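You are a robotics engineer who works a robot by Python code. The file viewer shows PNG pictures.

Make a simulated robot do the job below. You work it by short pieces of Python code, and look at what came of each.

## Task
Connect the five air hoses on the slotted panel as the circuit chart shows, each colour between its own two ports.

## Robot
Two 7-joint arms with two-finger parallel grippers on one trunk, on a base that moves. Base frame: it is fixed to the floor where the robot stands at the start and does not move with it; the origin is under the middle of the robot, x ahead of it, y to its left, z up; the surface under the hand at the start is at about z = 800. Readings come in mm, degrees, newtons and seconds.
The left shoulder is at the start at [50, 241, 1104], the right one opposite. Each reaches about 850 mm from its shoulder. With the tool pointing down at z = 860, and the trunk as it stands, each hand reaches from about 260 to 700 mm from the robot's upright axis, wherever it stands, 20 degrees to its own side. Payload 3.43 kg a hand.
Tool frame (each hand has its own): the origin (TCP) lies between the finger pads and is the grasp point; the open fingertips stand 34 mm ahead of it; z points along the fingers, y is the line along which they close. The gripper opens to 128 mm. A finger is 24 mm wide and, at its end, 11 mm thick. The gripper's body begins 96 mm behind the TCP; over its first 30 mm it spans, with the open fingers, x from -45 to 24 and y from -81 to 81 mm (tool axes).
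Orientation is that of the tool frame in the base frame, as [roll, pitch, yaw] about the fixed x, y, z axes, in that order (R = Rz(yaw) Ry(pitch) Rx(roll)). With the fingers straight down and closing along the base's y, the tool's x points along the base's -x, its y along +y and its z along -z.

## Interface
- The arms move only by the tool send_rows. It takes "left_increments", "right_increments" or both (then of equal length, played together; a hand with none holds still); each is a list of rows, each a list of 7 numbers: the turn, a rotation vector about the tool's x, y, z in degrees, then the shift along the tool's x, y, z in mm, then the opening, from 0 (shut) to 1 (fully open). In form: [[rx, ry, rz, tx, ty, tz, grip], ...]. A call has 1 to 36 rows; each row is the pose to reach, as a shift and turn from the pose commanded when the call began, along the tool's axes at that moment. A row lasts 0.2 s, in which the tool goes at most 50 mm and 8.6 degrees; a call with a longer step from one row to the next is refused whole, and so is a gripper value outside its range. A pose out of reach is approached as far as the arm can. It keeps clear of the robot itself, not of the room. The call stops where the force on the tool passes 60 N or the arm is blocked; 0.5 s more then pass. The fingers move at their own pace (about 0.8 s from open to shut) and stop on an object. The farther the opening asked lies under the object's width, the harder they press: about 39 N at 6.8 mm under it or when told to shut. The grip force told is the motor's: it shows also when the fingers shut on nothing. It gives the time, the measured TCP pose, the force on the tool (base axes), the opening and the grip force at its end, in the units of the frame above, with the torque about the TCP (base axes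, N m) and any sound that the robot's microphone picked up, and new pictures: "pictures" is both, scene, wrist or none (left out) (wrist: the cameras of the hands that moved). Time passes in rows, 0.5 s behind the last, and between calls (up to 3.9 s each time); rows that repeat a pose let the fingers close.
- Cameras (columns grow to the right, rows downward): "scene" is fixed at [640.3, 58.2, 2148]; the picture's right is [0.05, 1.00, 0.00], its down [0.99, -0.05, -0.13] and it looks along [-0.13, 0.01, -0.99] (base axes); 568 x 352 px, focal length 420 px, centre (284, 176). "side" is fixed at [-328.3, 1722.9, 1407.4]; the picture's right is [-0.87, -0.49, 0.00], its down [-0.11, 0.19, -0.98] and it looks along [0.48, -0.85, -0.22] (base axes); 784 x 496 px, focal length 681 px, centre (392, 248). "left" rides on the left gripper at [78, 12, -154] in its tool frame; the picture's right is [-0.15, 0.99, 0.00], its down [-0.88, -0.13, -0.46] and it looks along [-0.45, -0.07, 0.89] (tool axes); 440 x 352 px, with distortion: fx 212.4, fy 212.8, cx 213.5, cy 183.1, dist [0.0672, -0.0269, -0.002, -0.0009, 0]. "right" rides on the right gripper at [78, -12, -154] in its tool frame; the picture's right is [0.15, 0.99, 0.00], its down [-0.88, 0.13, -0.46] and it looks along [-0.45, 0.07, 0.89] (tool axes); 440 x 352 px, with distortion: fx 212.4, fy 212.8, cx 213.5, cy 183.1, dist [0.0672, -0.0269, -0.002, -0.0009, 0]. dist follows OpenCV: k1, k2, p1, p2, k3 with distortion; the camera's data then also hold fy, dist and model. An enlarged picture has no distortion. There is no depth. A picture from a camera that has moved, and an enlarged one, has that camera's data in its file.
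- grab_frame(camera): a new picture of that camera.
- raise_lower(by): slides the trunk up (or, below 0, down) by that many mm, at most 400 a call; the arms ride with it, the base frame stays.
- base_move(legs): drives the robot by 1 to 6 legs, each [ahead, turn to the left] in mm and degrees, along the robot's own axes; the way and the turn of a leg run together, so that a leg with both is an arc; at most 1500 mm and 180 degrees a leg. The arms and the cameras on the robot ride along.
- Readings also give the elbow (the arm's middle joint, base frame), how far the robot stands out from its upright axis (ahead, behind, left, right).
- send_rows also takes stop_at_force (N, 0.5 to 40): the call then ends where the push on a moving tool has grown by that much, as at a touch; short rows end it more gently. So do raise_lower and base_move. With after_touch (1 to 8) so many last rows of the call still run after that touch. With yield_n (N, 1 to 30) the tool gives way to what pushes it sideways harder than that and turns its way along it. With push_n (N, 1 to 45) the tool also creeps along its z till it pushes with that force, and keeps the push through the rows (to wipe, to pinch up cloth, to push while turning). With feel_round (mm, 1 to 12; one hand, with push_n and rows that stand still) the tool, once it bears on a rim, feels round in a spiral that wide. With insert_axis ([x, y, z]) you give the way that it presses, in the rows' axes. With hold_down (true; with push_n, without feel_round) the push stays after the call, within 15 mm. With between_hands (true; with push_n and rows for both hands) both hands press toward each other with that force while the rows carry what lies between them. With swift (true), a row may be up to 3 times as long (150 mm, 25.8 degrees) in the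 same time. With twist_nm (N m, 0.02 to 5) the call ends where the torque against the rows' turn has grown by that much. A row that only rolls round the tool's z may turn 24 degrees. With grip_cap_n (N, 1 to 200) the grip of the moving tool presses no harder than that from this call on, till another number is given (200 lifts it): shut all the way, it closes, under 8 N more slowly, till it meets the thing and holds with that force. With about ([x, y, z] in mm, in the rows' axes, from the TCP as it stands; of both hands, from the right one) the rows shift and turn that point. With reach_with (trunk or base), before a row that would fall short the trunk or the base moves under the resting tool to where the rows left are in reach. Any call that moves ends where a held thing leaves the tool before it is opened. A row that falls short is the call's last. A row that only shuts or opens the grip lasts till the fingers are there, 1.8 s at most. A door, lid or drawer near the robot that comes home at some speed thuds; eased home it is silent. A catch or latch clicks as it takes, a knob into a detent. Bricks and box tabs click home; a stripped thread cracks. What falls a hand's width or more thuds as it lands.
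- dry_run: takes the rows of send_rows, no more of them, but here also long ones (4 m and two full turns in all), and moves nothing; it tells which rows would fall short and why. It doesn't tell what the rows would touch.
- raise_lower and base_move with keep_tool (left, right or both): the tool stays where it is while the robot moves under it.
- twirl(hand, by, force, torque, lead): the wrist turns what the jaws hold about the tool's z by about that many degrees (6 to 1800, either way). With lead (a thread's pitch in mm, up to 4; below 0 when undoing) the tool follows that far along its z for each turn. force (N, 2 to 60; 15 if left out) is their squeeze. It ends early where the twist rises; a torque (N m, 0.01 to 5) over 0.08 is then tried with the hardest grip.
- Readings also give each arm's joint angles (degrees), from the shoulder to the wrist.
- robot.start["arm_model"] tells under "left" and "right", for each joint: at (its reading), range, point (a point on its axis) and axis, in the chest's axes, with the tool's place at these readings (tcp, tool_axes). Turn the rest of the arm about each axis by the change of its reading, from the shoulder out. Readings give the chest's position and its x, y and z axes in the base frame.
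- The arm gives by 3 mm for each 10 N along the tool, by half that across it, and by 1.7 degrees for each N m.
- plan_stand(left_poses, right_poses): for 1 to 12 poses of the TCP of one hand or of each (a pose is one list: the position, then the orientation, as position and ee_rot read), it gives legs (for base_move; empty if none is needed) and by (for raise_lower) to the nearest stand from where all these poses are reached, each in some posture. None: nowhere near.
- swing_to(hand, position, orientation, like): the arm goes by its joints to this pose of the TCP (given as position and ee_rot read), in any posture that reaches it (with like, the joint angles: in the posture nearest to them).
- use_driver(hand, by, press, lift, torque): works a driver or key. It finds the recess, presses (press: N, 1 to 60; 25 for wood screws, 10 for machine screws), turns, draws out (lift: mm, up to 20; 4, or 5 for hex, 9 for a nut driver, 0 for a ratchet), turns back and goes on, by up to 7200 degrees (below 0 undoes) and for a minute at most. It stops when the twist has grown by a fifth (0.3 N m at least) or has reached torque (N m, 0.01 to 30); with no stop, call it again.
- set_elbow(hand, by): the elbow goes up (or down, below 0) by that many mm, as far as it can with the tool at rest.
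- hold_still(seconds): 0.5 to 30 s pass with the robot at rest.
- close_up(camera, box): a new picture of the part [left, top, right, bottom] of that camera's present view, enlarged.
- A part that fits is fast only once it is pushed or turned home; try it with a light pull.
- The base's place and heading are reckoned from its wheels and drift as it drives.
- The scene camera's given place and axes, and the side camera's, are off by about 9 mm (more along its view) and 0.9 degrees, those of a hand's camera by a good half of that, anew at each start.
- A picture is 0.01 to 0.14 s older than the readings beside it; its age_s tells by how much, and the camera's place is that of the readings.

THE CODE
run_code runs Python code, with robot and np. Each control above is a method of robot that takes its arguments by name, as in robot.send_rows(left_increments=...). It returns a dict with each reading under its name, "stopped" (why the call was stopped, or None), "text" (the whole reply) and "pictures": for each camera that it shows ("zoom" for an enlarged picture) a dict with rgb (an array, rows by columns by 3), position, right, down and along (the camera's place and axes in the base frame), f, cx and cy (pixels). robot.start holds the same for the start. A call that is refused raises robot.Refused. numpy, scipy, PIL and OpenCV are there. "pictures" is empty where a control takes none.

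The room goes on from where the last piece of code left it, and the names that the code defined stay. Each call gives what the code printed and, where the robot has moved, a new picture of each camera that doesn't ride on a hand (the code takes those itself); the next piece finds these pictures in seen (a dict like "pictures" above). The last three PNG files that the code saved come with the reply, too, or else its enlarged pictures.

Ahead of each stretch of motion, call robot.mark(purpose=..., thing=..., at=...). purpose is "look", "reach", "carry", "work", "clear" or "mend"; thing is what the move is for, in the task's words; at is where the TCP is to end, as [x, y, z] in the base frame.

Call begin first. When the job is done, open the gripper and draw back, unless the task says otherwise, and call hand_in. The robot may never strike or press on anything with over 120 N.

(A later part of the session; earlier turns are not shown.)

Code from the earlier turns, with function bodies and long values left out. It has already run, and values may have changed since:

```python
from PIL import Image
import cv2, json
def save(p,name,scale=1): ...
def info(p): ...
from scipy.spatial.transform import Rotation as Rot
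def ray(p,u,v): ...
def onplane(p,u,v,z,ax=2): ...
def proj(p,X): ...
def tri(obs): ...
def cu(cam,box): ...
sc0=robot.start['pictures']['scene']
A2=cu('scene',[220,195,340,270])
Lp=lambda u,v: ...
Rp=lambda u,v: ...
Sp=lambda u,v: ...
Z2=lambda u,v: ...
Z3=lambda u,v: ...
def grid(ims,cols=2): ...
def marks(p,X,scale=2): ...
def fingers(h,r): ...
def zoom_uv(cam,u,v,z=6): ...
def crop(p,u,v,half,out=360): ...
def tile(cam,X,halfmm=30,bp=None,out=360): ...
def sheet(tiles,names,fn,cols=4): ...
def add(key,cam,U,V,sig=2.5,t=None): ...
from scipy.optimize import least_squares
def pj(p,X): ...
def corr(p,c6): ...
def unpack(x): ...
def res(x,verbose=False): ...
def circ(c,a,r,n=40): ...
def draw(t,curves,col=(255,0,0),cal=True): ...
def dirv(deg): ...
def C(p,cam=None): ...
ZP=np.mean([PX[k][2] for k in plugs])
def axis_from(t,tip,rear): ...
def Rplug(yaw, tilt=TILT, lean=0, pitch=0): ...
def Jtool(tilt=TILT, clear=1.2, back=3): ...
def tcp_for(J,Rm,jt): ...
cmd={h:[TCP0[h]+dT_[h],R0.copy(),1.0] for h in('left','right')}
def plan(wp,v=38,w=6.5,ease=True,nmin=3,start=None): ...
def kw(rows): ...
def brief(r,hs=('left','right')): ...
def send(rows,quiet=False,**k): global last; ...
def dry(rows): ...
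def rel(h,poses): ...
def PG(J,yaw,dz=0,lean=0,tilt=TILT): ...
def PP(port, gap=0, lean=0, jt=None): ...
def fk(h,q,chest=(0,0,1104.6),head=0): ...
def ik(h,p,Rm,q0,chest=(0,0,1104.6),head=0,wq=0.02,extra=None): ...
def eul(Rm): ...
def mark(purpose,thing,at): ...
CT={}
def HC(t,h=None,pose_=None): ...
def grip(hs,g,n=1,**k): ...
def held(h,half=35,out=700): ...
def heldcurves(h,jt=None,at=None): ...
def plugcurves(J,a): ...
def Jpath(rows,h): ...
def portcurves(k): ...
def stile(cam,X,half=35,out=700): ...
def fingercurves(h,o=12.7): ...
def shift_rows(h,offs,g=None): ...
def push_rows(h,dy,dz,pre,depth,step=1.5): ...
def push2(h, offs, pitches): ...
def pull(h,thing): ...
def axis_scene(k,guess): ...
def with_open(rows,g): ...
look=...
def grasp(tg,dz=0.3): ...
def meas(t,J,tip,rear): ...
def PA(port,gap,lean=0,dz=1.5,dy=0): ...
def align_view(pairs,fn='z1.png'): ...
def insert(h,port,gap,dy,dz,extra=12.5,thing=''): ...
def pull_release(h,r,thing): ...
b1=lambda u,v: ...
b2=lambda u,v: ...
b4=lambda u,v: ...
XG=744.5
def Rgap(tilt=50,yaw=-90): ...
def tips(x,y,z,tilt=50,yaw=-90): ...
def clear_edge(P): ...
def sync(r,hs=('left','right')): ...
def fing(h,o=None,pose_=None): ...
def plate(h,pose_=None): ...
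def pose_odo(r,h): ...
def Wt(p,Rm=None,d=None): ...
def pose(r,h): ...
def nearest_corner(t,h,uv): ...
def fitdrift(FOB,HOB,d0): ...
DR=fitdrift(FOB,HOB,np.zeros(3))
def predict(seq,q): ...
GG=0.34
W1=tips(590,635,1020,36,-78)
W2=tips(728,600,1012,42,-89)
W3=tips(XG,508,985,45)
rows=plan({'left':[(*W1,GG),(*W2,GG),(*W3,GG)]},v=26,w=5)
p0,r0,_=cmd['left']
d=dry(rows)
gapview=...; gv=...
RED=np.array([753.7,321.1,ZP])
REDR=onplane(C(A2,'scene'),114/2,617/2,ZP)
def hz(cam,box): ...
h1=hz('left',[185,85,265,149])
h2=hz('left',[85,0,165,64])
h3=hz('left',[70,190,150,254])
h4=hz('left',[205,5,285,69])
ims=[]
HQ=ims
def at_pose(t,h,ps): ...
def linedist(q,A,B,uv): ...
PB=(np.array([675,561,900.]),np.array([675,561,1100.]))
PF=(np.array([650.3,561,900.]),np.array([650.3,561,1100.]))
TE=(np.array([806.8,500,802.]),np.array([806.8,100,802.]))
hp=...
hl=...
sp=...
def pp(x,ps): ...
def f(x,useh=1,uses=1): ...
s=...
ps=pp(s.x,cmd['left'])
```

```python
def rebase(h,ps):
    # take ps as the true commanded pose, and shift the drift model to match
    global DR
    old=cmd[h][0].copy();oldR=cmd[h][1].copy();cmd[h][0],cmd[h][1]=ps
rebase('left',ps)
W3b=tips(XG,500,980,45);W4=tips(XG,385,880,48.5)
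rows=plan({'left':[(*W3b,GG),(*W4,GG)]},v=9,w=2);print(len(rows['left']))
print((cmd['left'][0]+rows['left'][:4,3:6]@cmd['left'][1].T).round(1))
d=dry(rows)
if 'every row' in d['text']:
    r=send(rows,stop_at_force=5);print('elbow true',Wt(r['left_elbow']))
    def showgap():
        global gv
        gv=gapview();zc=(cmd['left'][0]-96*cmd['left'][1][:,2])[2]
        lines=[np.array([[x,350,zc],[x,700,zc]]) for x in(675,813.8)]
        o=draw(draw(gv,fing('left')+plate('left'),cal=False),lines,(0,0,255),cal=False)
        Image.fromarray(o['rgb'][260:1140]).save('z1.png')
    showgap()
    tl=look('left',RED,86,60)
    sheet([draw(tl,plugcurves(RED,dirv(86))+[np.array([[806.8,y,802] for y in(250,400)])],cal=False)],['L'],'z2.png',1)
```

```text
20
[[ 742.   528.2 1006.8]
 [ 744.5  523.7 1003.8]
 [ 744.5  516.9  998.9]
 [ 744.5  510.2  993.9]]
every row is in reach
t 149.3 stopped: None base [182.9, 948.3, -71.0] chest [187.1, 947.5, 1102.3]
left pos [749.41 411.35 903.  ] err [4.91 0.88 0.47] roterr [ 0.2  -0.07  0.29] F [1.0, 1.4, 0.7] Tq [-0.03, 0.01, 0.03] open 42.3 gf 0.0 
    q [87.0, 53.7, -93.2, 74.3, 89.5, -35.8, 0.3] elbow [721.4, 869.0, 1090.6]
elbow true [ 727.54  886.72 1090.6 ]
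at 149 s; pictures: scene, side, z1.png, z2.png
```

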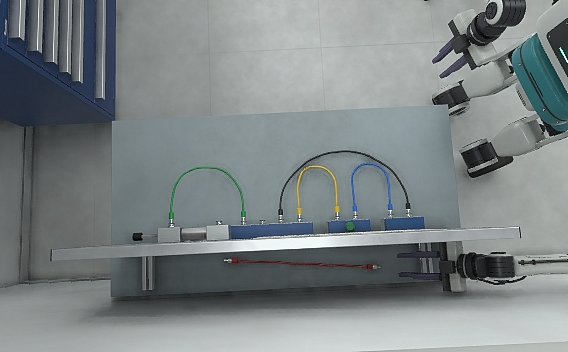

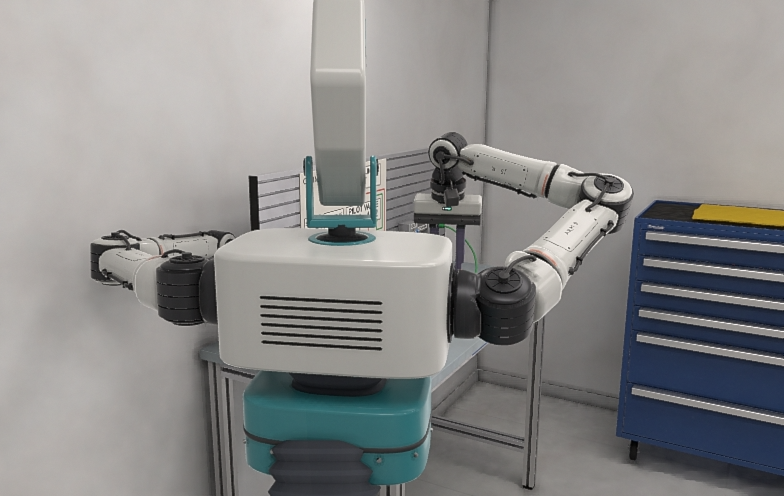

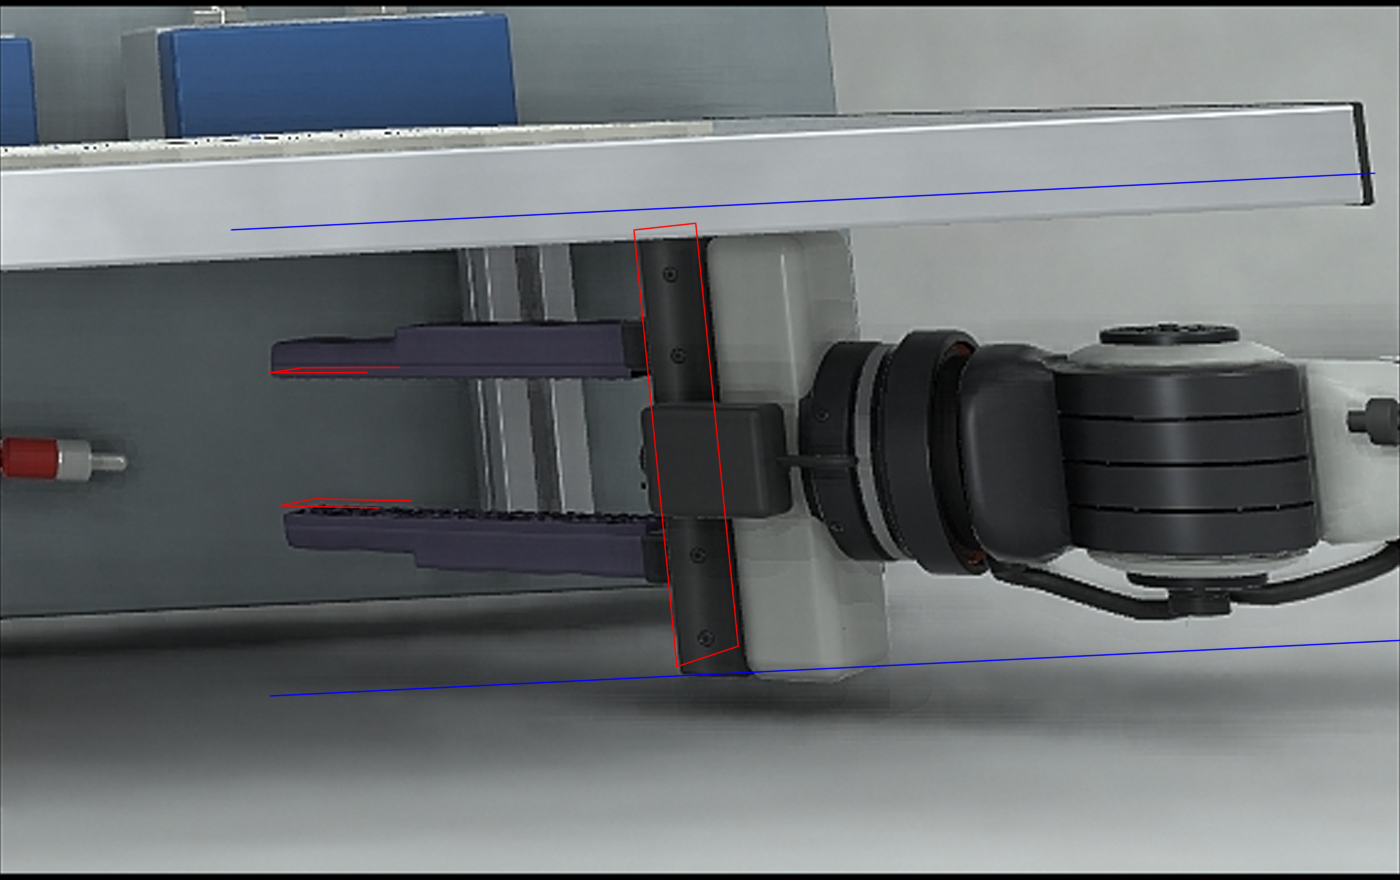

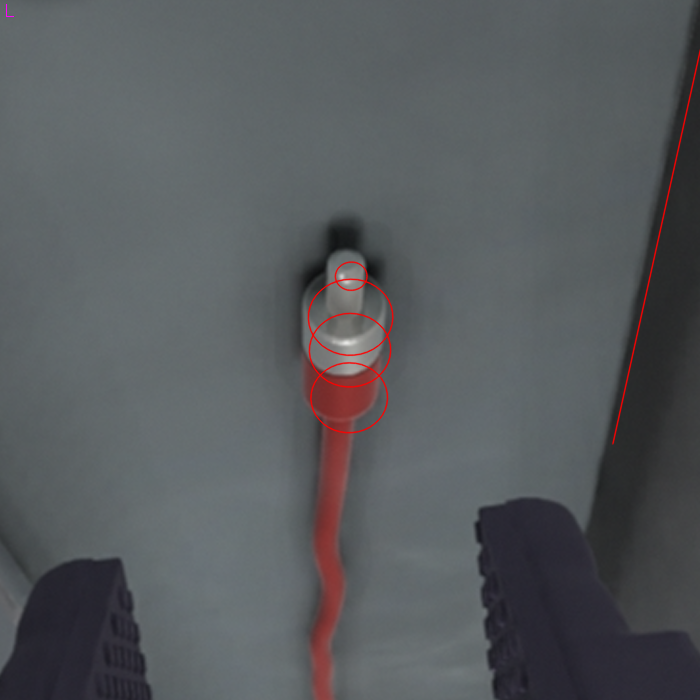

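```python
cmd['left'][0]=cmd['left'][0]+[1.7,0.5,0.8]
rows=plan({'left':[(*tips(XG,368,866,49),GG),(*tips(XG,322,830,50),GG),(*tips(XG,310,812,50),GG)]},v=8,w=2);print(len(rows['left']))
d=dry(rows)
if 'every row' in d['text']:
    keep=None
    r=send(rows,stop_at_force=4.5);print('elbow true',Wt(r['left_elbow']))
    showgap()
    tl=look('left',RED,86,35)
    sheet([draw(tl,plugcurves(RED,dirv(86)),cal=False)],['L'],'z2.png',1)
```

```text
15
every row is in reach
t 154.0 stopped: None base [182.9, 948.3, -71.0] chest [187.1, 947.5, 1102.6]
left pos [747.97 337.98 833.  ] err [ 3.47  1.93 -0.85] roterr [ 0.3  -0.39  0.07] F [0.7, 0.5, 0.0] Tq [0.0, -0.04, 0.0] open 42.3 gf 0.1 
    q [77.3, 35.2, -88.1, 46.1, 100.1, -30.2, -18.5] elbow [669.1, 788.2, 1045.2]
elbow true [ 677.53  804.48 1045.2 ]
at 154 s; pictures: scene, side, z1.png, z2.png
```

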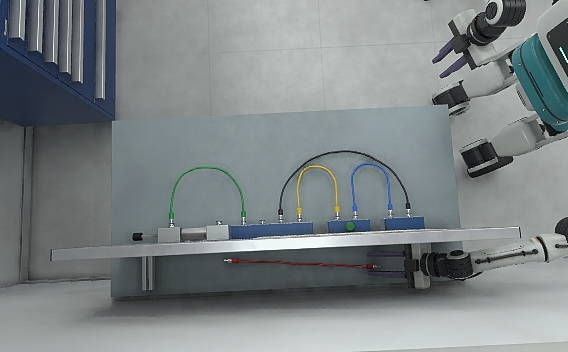

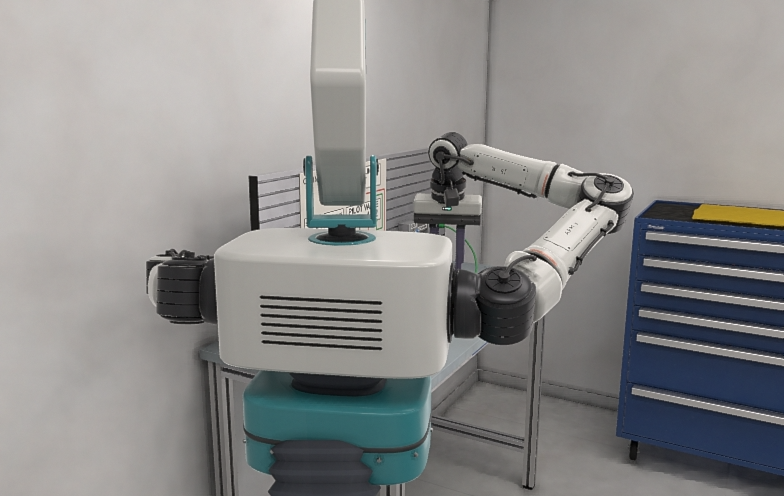

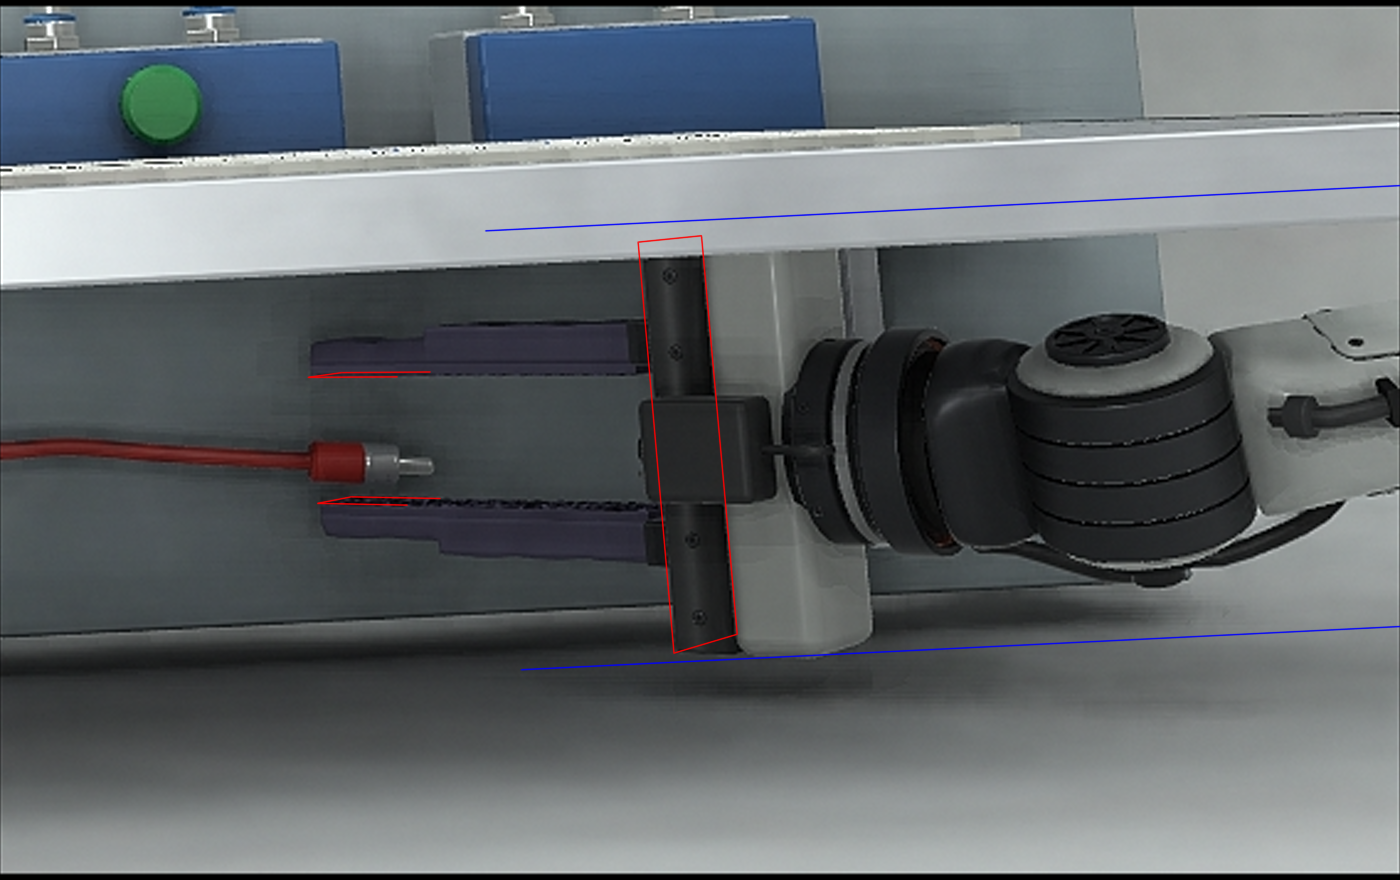

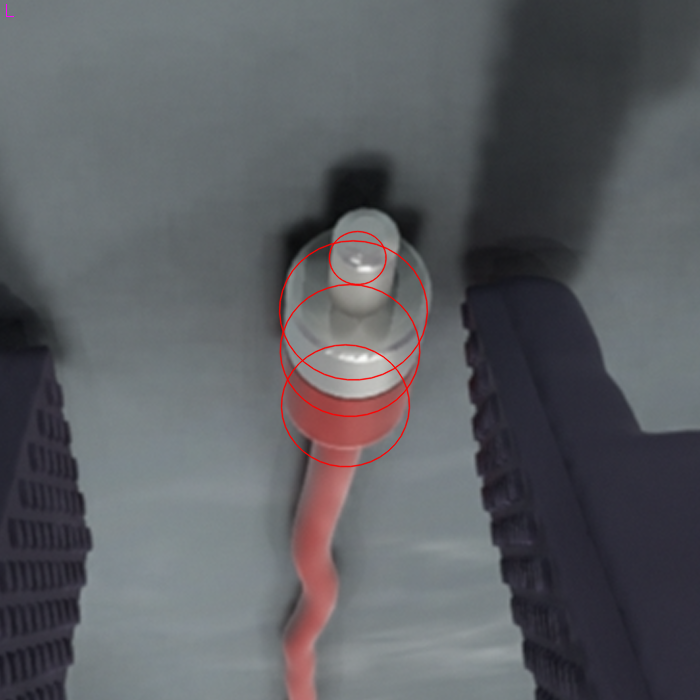

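```python
x=shift_rows('left',[[0,0,-1.7],[0,0,-1.7]]);x[-1,6]=0
r=send({'left':x})
showgap()
tl=look('left',RED-[9,0,0],86,35);sheet([tl],['L'],'z2.png',1)
```

```text
t 155.1 stopped: None base [182.9, 948.3, -71.0] chest [187.2, 947.4, 1102.6]
left pos [748.31 336.49 831.  ] err [ 3.81  0.44 -1.15] roterr [-0.   -0.45  0.25] F [0.0, 0.6, 0.2] Tq [-0.03, 0.01, 0.03] open 12.7 gf 38.9 
    q [76.9, 35.2, -87.8, 46.0, 100.2, -29.8, -18.9] elbow [670.2, 788.2, 1044.7]
at 155 s; pictures: scene, side, z1.png, z2.png
```

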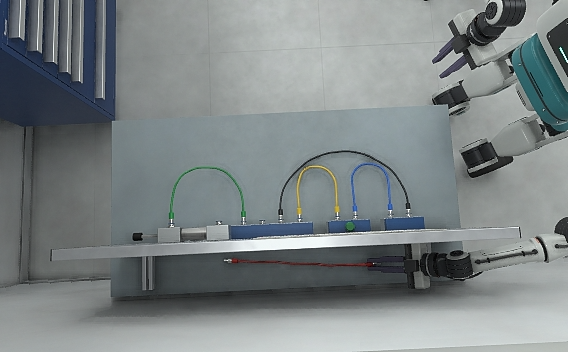

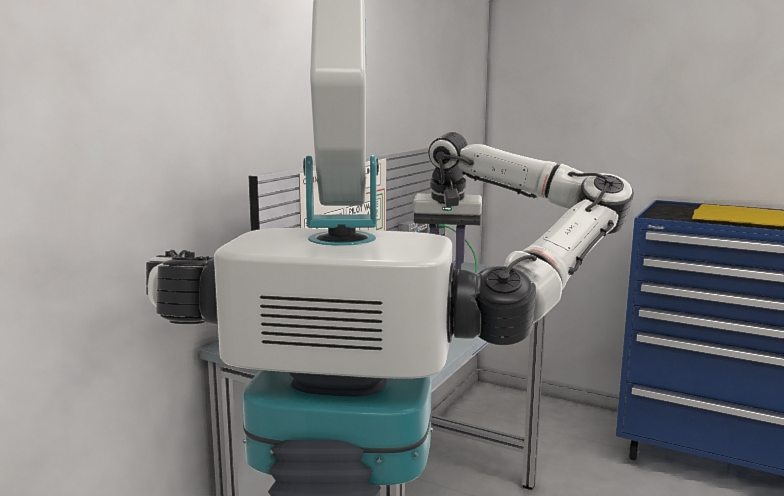

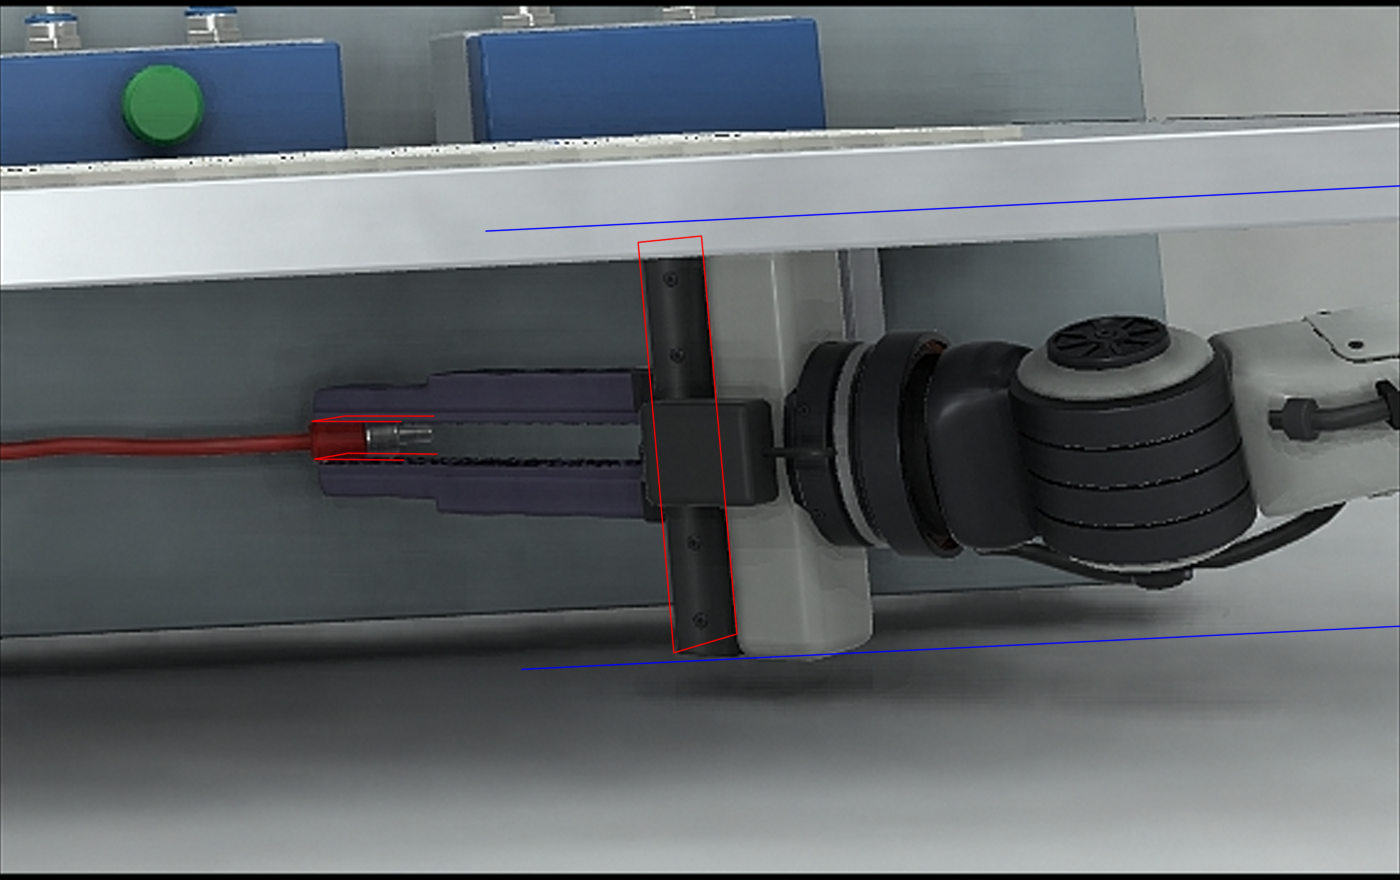

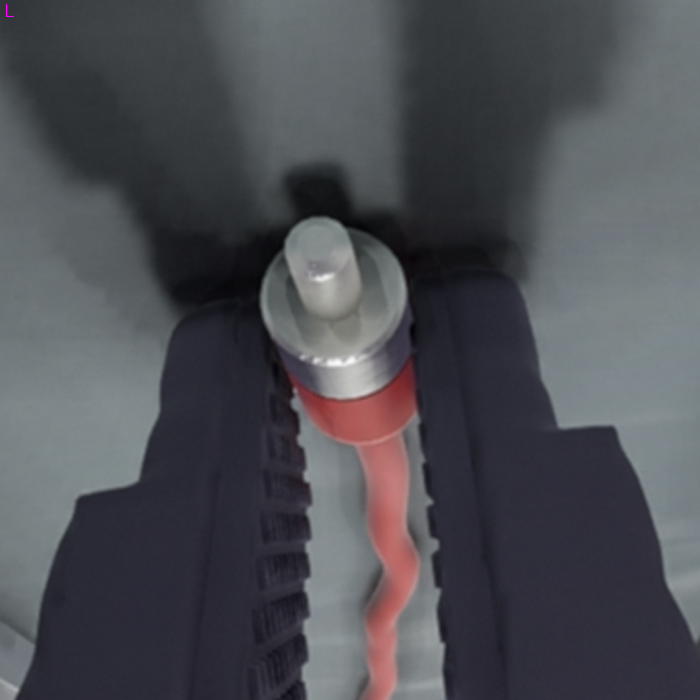

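```python
rows=plan({'left':[(*tips(XG-0.7,322,835,50),0),(*tips(XG-0.5,385,892,48.5),0),(*tips(XG+0.7,515,990,47),0)]},v=12,w=2);print(len(rows['left']))
d=dry(rows)
if 'every row' in d['text']:
    mark('carry','red hose out from behind the panel',tips(735,580,1230,56)[0])
    r=send(rows,stop_at_force=5);print('elbow true',Wt(r['left_elbow']))
    if not r['stopped'] and r['left_opening']>10:
        rows=plan({'left':[(*tips(741,545,1080,50),0),(*tips(735,575,1230,56),0)]},v=26,w=4)
        d=dry(rows)
        if 'every row' in d['text']:
            r=send(rows);print('elbow true',Wt(r['left_elbow']))
    Lv=robot.grab_frame(camera='left')['pictures']['left'];save(Lv,'z2.png',2)
    V1=cu('scene',[330,195,568,340]);save(V1,'z1.png',2)
```

```text
25
every row is in reach
t 166.8 stopped: None base [182.9, 948.3, -71.0] chest [187.9, 947.6, 1104.8]
left pos [ 745.79  540.2  1011.7 ] err [ 0.59  0.33 -1.49] roterr [-0.2  -0.2   0.33] F [-0.2, 0.2, -0.5] Tq [0.0, 0.03, 0.01] open 12.7 gf 38.8 
    q [99.7, 76.8, -89.0, 101.0, 90.1, -52.8, 5.2] elbow [740.7, 993.1, 1118.6]
elbow true [ 743.34 1011.31 1118.6 ]
every row is in reach
t 169.9 stopped: None base [182.9, 948.3, -71.0] chest [186.4, 947.9, 1107.3]
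left pos [ 733.35  605.17 1249.6 ] err [-1.65  1.98  0.59] roterr [ 0.3  -0.28  0.52] F [0.1, -0.3, -0.7] Tq [0.05, 0.01, 0.02] open 12.7 gf 39.3 
    q [121.9, 73.7, -74.9, 93.6, 99.5, -79.0, 5.0] elbow [735.8, 993.9, 1168.3]
elbow true [ 738.42 1011.98 1168.3 ]
at 171 s; pictures: scene, side, z2.png, z1.png
```

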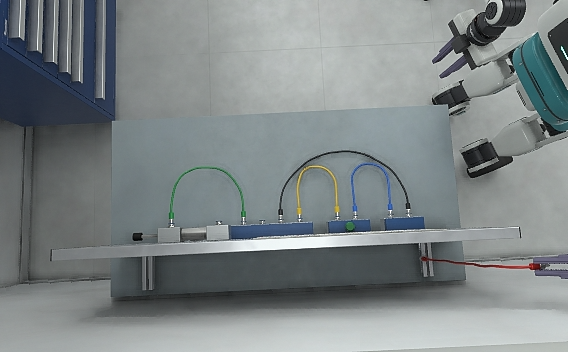

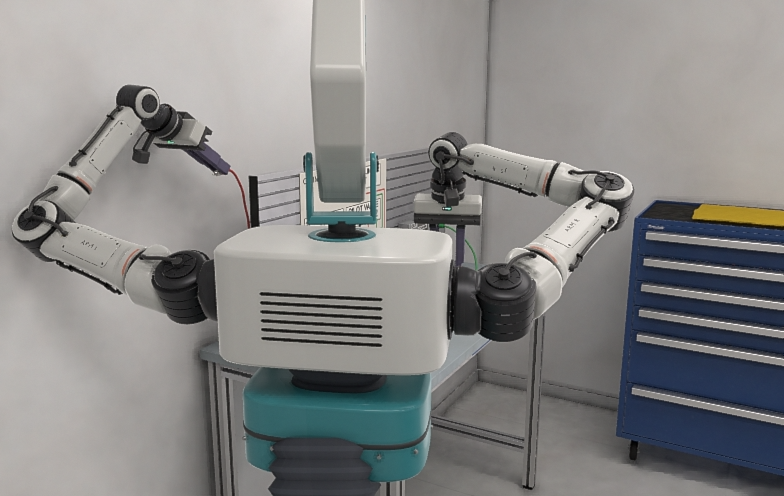

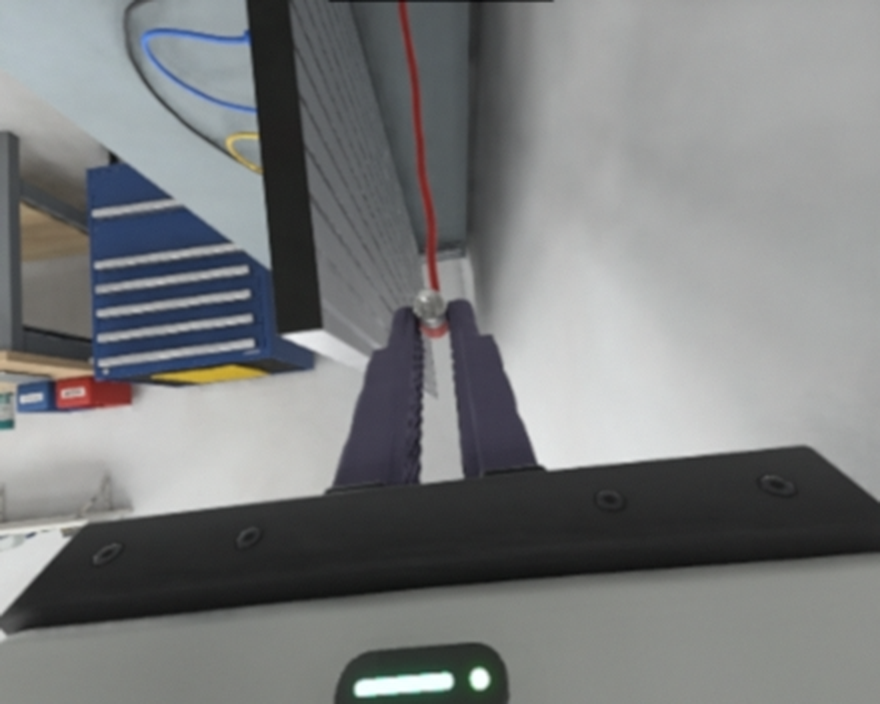

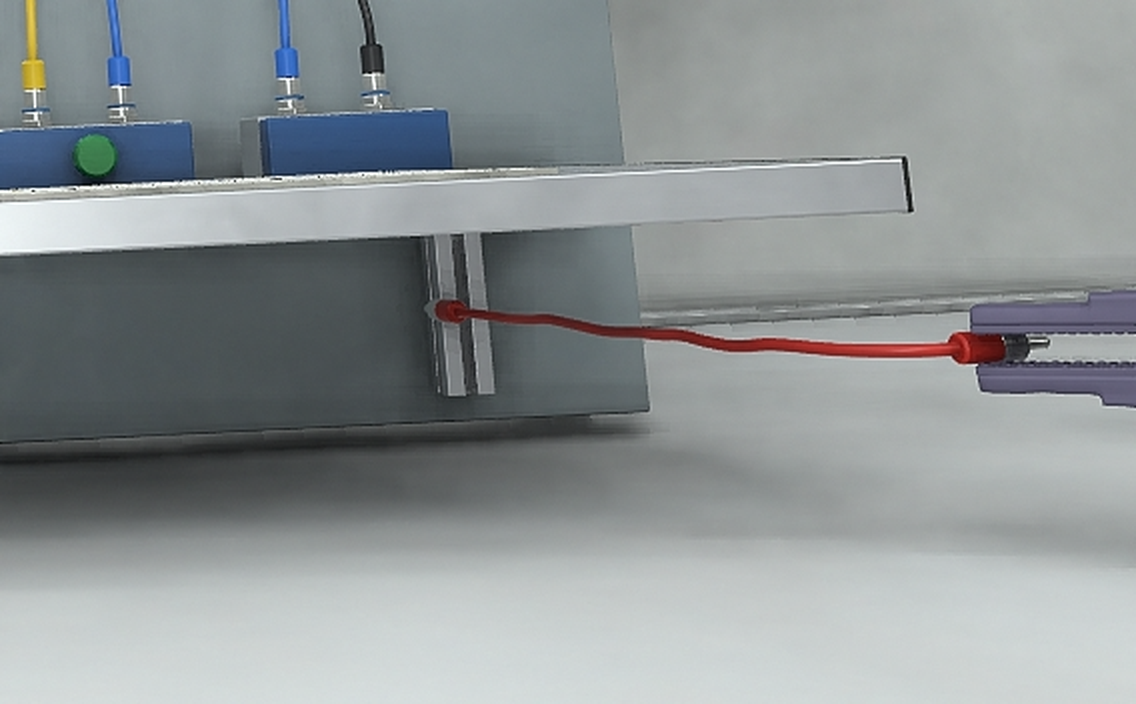

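```python
rows=plan({'left':[(*tips(730,582,1310,60),0)]},v=22,w=4)
d=dry(rows)
if 'every row' in d['text']:
    r=send(rows);print('elbow true',Wt(r['left_elbow']))
    V1=cu('scene',[330,195,568,340]);save(V1,'z1.png',2)
    Lv=robot.grab_frame(camera='left')['pictures']['left'];save(Lv,'z2.png',2)
    V2=cu('side',[150,90,350,360]);save(V2,'z3.png',1.5)
```

```text
every row is in reach
t 172.1 stopped: None base [182.9, 948.3, -71.0] chest [186.4, 947.8, 1107.3]
left pos [ 729.05  612.35 1325.9 ] err [-0.95  0.91 -1.1 ] roterr [ 0.3  -0.3   0.03] F [-0.6, -0.5, -0.6] Tq [0.04, 0.01, 0.0] open 12.7 gf 39.0 
    q [127.3, 66.8, -69.9, 84.3, 98.7, -85.3, 4.4] elbow [731.7, 968.8, 1198.6]
elbow true [ 735.03  986.77 1198.6 ]
at 174 s; pictures: scene, side, z1.png, z2.png, z3.png
```

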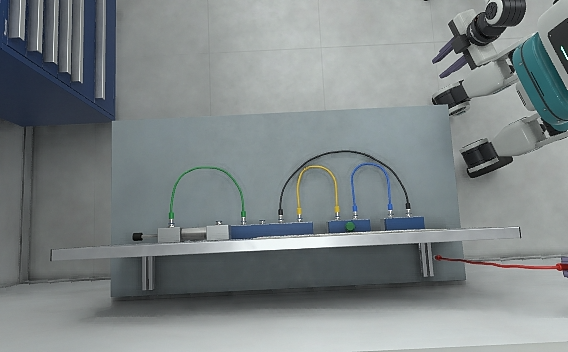

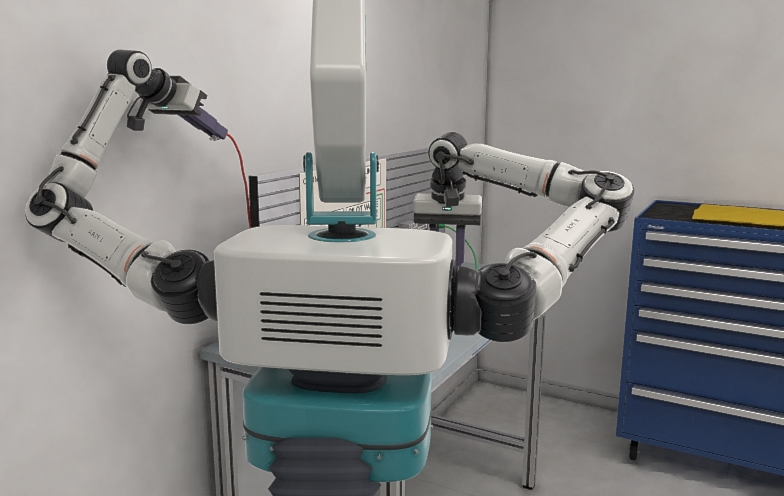

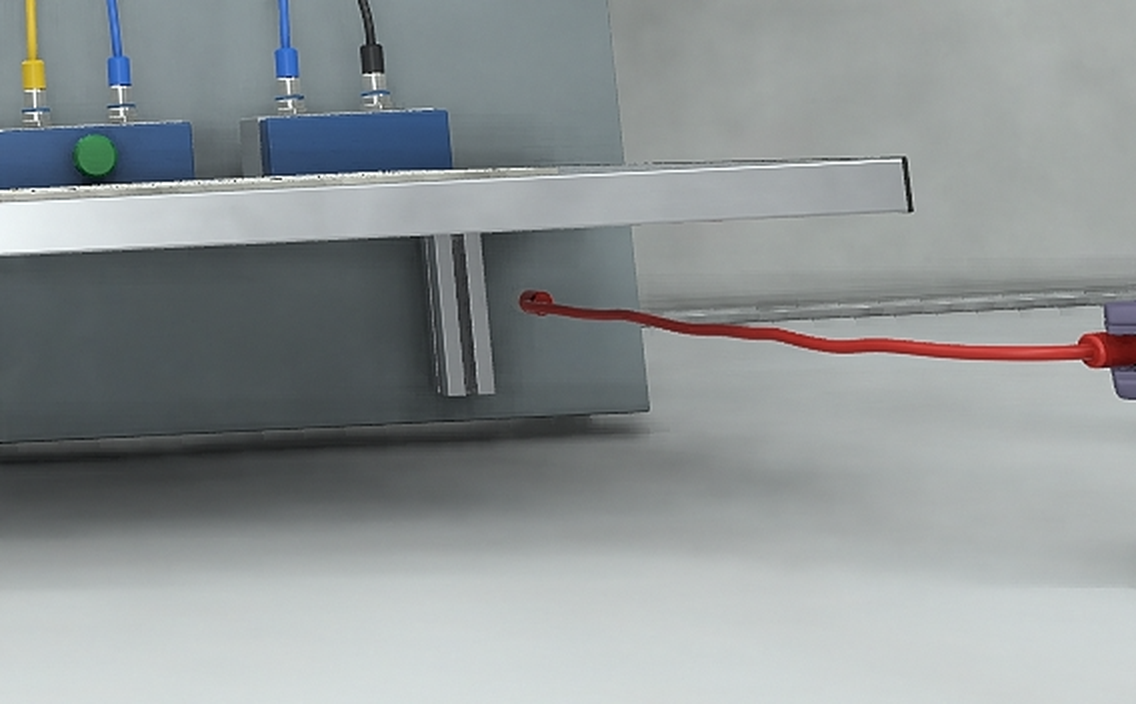

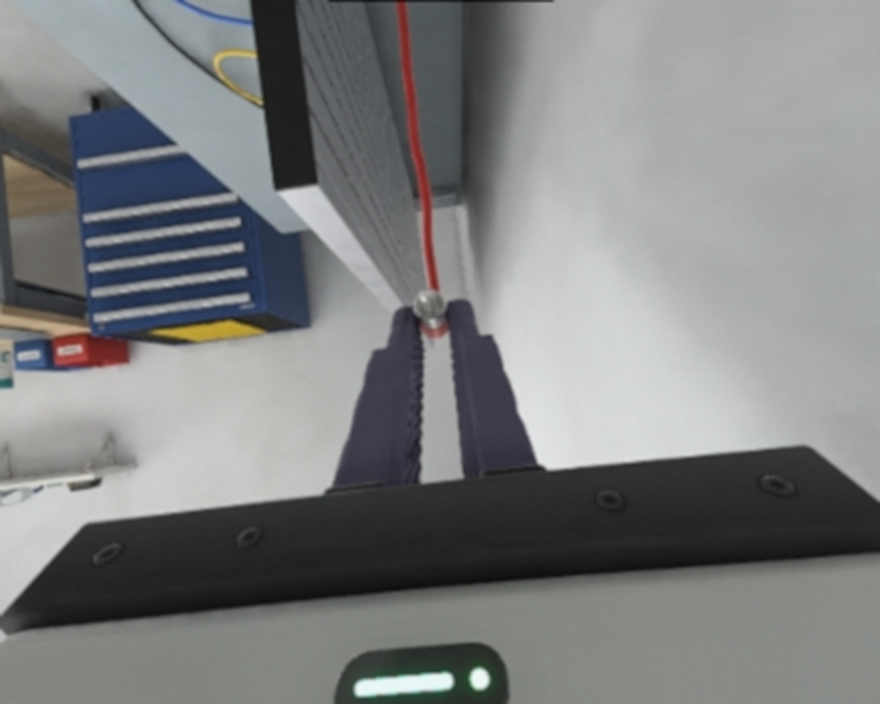

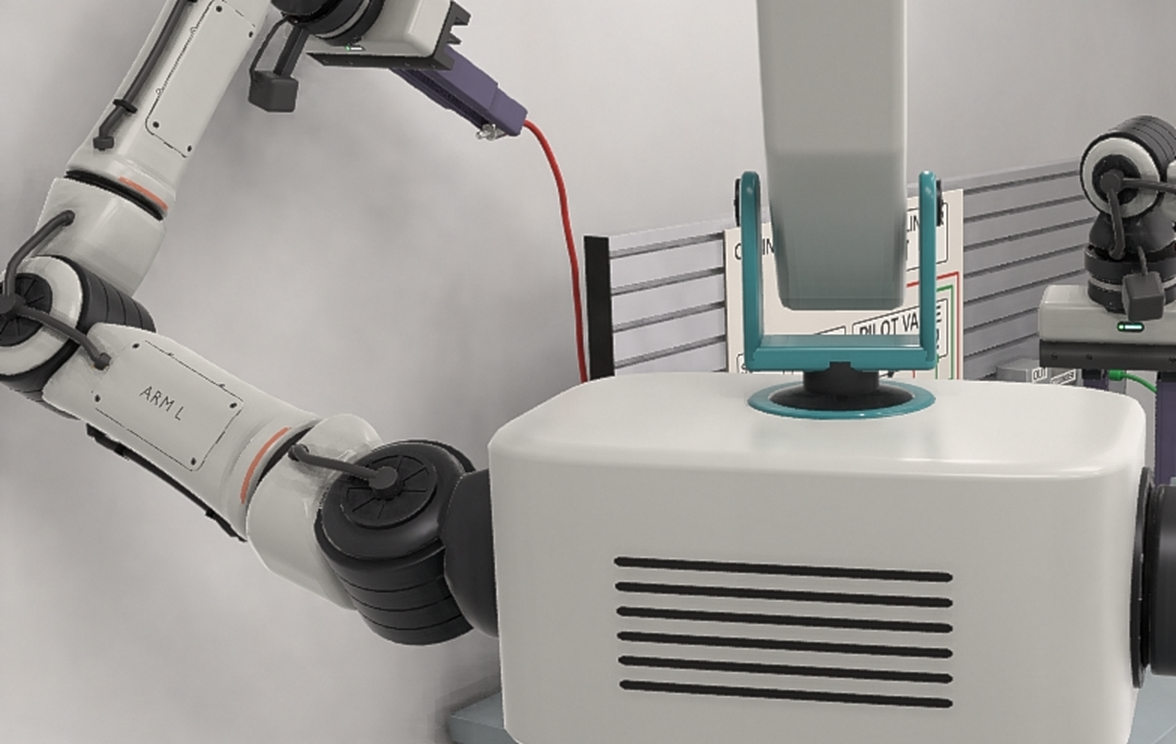

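```python
mark('carry','red hose to the front of the table',[335,260,835])
r=robot.base_move(legs=[[-230,0]]);last=r;sync(r);brief(r);print(r.get('heard'))
def base_true(r):
    b=r['robot x, y, heading'];return Wt([b[0],b[1],0]),b[2]+DR[2]
B_,H_=base_true(r);print(B_,H_)
def rob(p,Rm):
    Z=Rot.from_euler('z',H_,degrees=True).as_matrix();return Z@np.asarray(p)+B_,Z@Rm
TLh=rob(*tips(365,90,1310,52,-80))
mid=rob(*tips(490,235,1310,56,-48))
rows=plan({'left':[(*mid,0),(*TLh,0)]},v=24,w=4.5);print(len(rows['left']))
p0,r0,_=cmd['left']
print([ (p0+r0@x[3:6]+34*r0@Rot.from_rotvec(x[:3],degrees=True).apply([0,0,1])).round(0).tolist() for x in rows['left']])
d=dry(rows)
if 'every row' in d['text'] and not r['stopped']:
    r=send(rows);print(r['stands out'])
    Lv=robot.grab_frame(camera='left')['pictures']['left'];Rv_=robot.grab_frame(camera='right')['pictures']['right']
    Image.fromarray(grid([cv2.resize(x['rgb'],None,fx=1.8,fy=1.8) for x in(Lv,Rv_)])).save('z1.png')
```

```text
t 176.4 stopped: None base [106.4, 1170.0, -70.9] chest [111.2, 1167.9, 1108.6]
left pos [ 647.21  833.14 1327.2 ] err [0. 0. 0.] roterr [0. 0. 0.] F [-0.1, -0.1, -0.8] Tq [0.02, -0.01, 0.02] open 12.7 gf 39.8 
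    q [127.2, 67.0, -69.8, 84.4, 98.8, -85.0, 4.5] elbow [654.2, 1190.5, 1195.6]
right pos [ 132.92  722.54 1063.2 ] err [0. 0. 0.] roterr [0. 0. 0.] F [0.2, -0.3, 0.0] Tq [-0.01, 0.02, 0.01] open 34.5 gf 0.0 
    q [115.7, 36.7, -85.6, 106.6, -73.9, 99.3, -108.3] elbow [-179.2, 762.3, 1221.9]
None
[ 104.32 1170.31    0.  ] -69.28918915255201
16
[[641.0, 802.0, 1310.0], [624.0, 799.0, 1310.0], [600.0, 796.0, 1310.0], [576.0, 794.0, 1310.0], [551.0, 793.0, 1310.0], [527.0, 794.0, 1310.0], [503.0, 795.0, 1310.0], [478.0, 797.0, 1310.0], [454.0, 801.0, 1310.0], [429.0, 808.0, 1310.0], [405.0, 817.0, 1310.0], [381.0, 827.0, 1310.0], [356.0, 839.0, 1310.0], [335.0, 850.0, 1310.0], [322.0, 858.0, 1310.0], [318.0, 861.0, 1310.0]]
every row is in reach
t 180.5 stopped: None base [106.2, 1170.5, -70.9] chest [111.1, 1168.1, 1109.1]
left pos [ 339.54  874.21 1329.1 ] err [-1.09 -0.2  -1.83] roterr [0.   0.12 0.02] F [-0.3, -0.6, -0.1] Tq [0.01, -0.02, -0.03] open 12.7 gf 39.0 
    q [122.1, 46.6, -59.2, 89.4, 135.4, -89.0, -9.1] elbow [616.0, 1095.1, 1235.2]
[452.0, 280.0, 527.0, 470.0]
at 181 s; pictures: scene, side, z1.png
```

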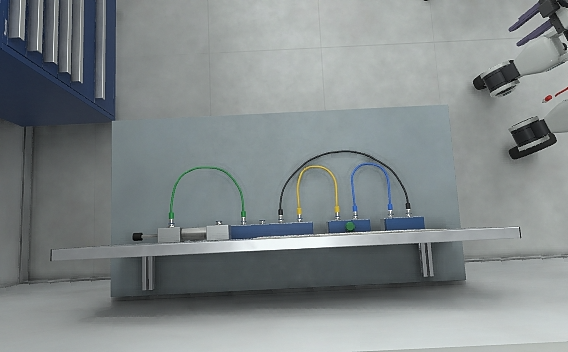

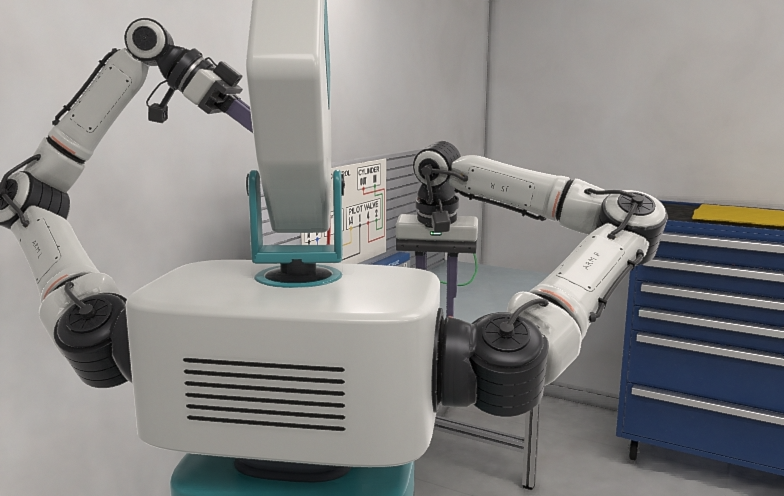

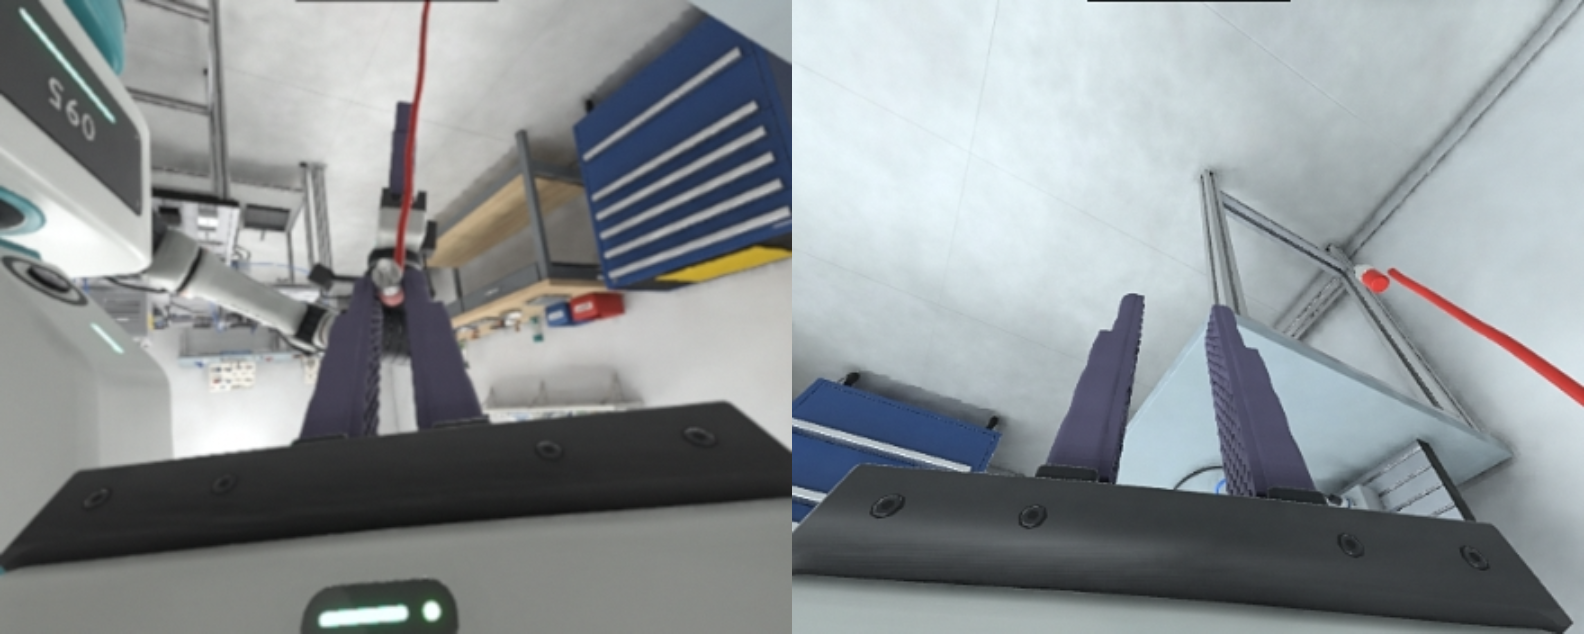

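```python
Z1=hz('right',[290,115,400,205]);Z2=hz('left',[20,0,220,230]);Z3=cu('scene',[380,0,568,130])
save(Z1,'z1.png',1.6);save(Z2,'z2.png',2.5);save(Z3,'z3.png',2)
```

```text
at 186 s; pictures: z1.png, z2.png, z3.png
```

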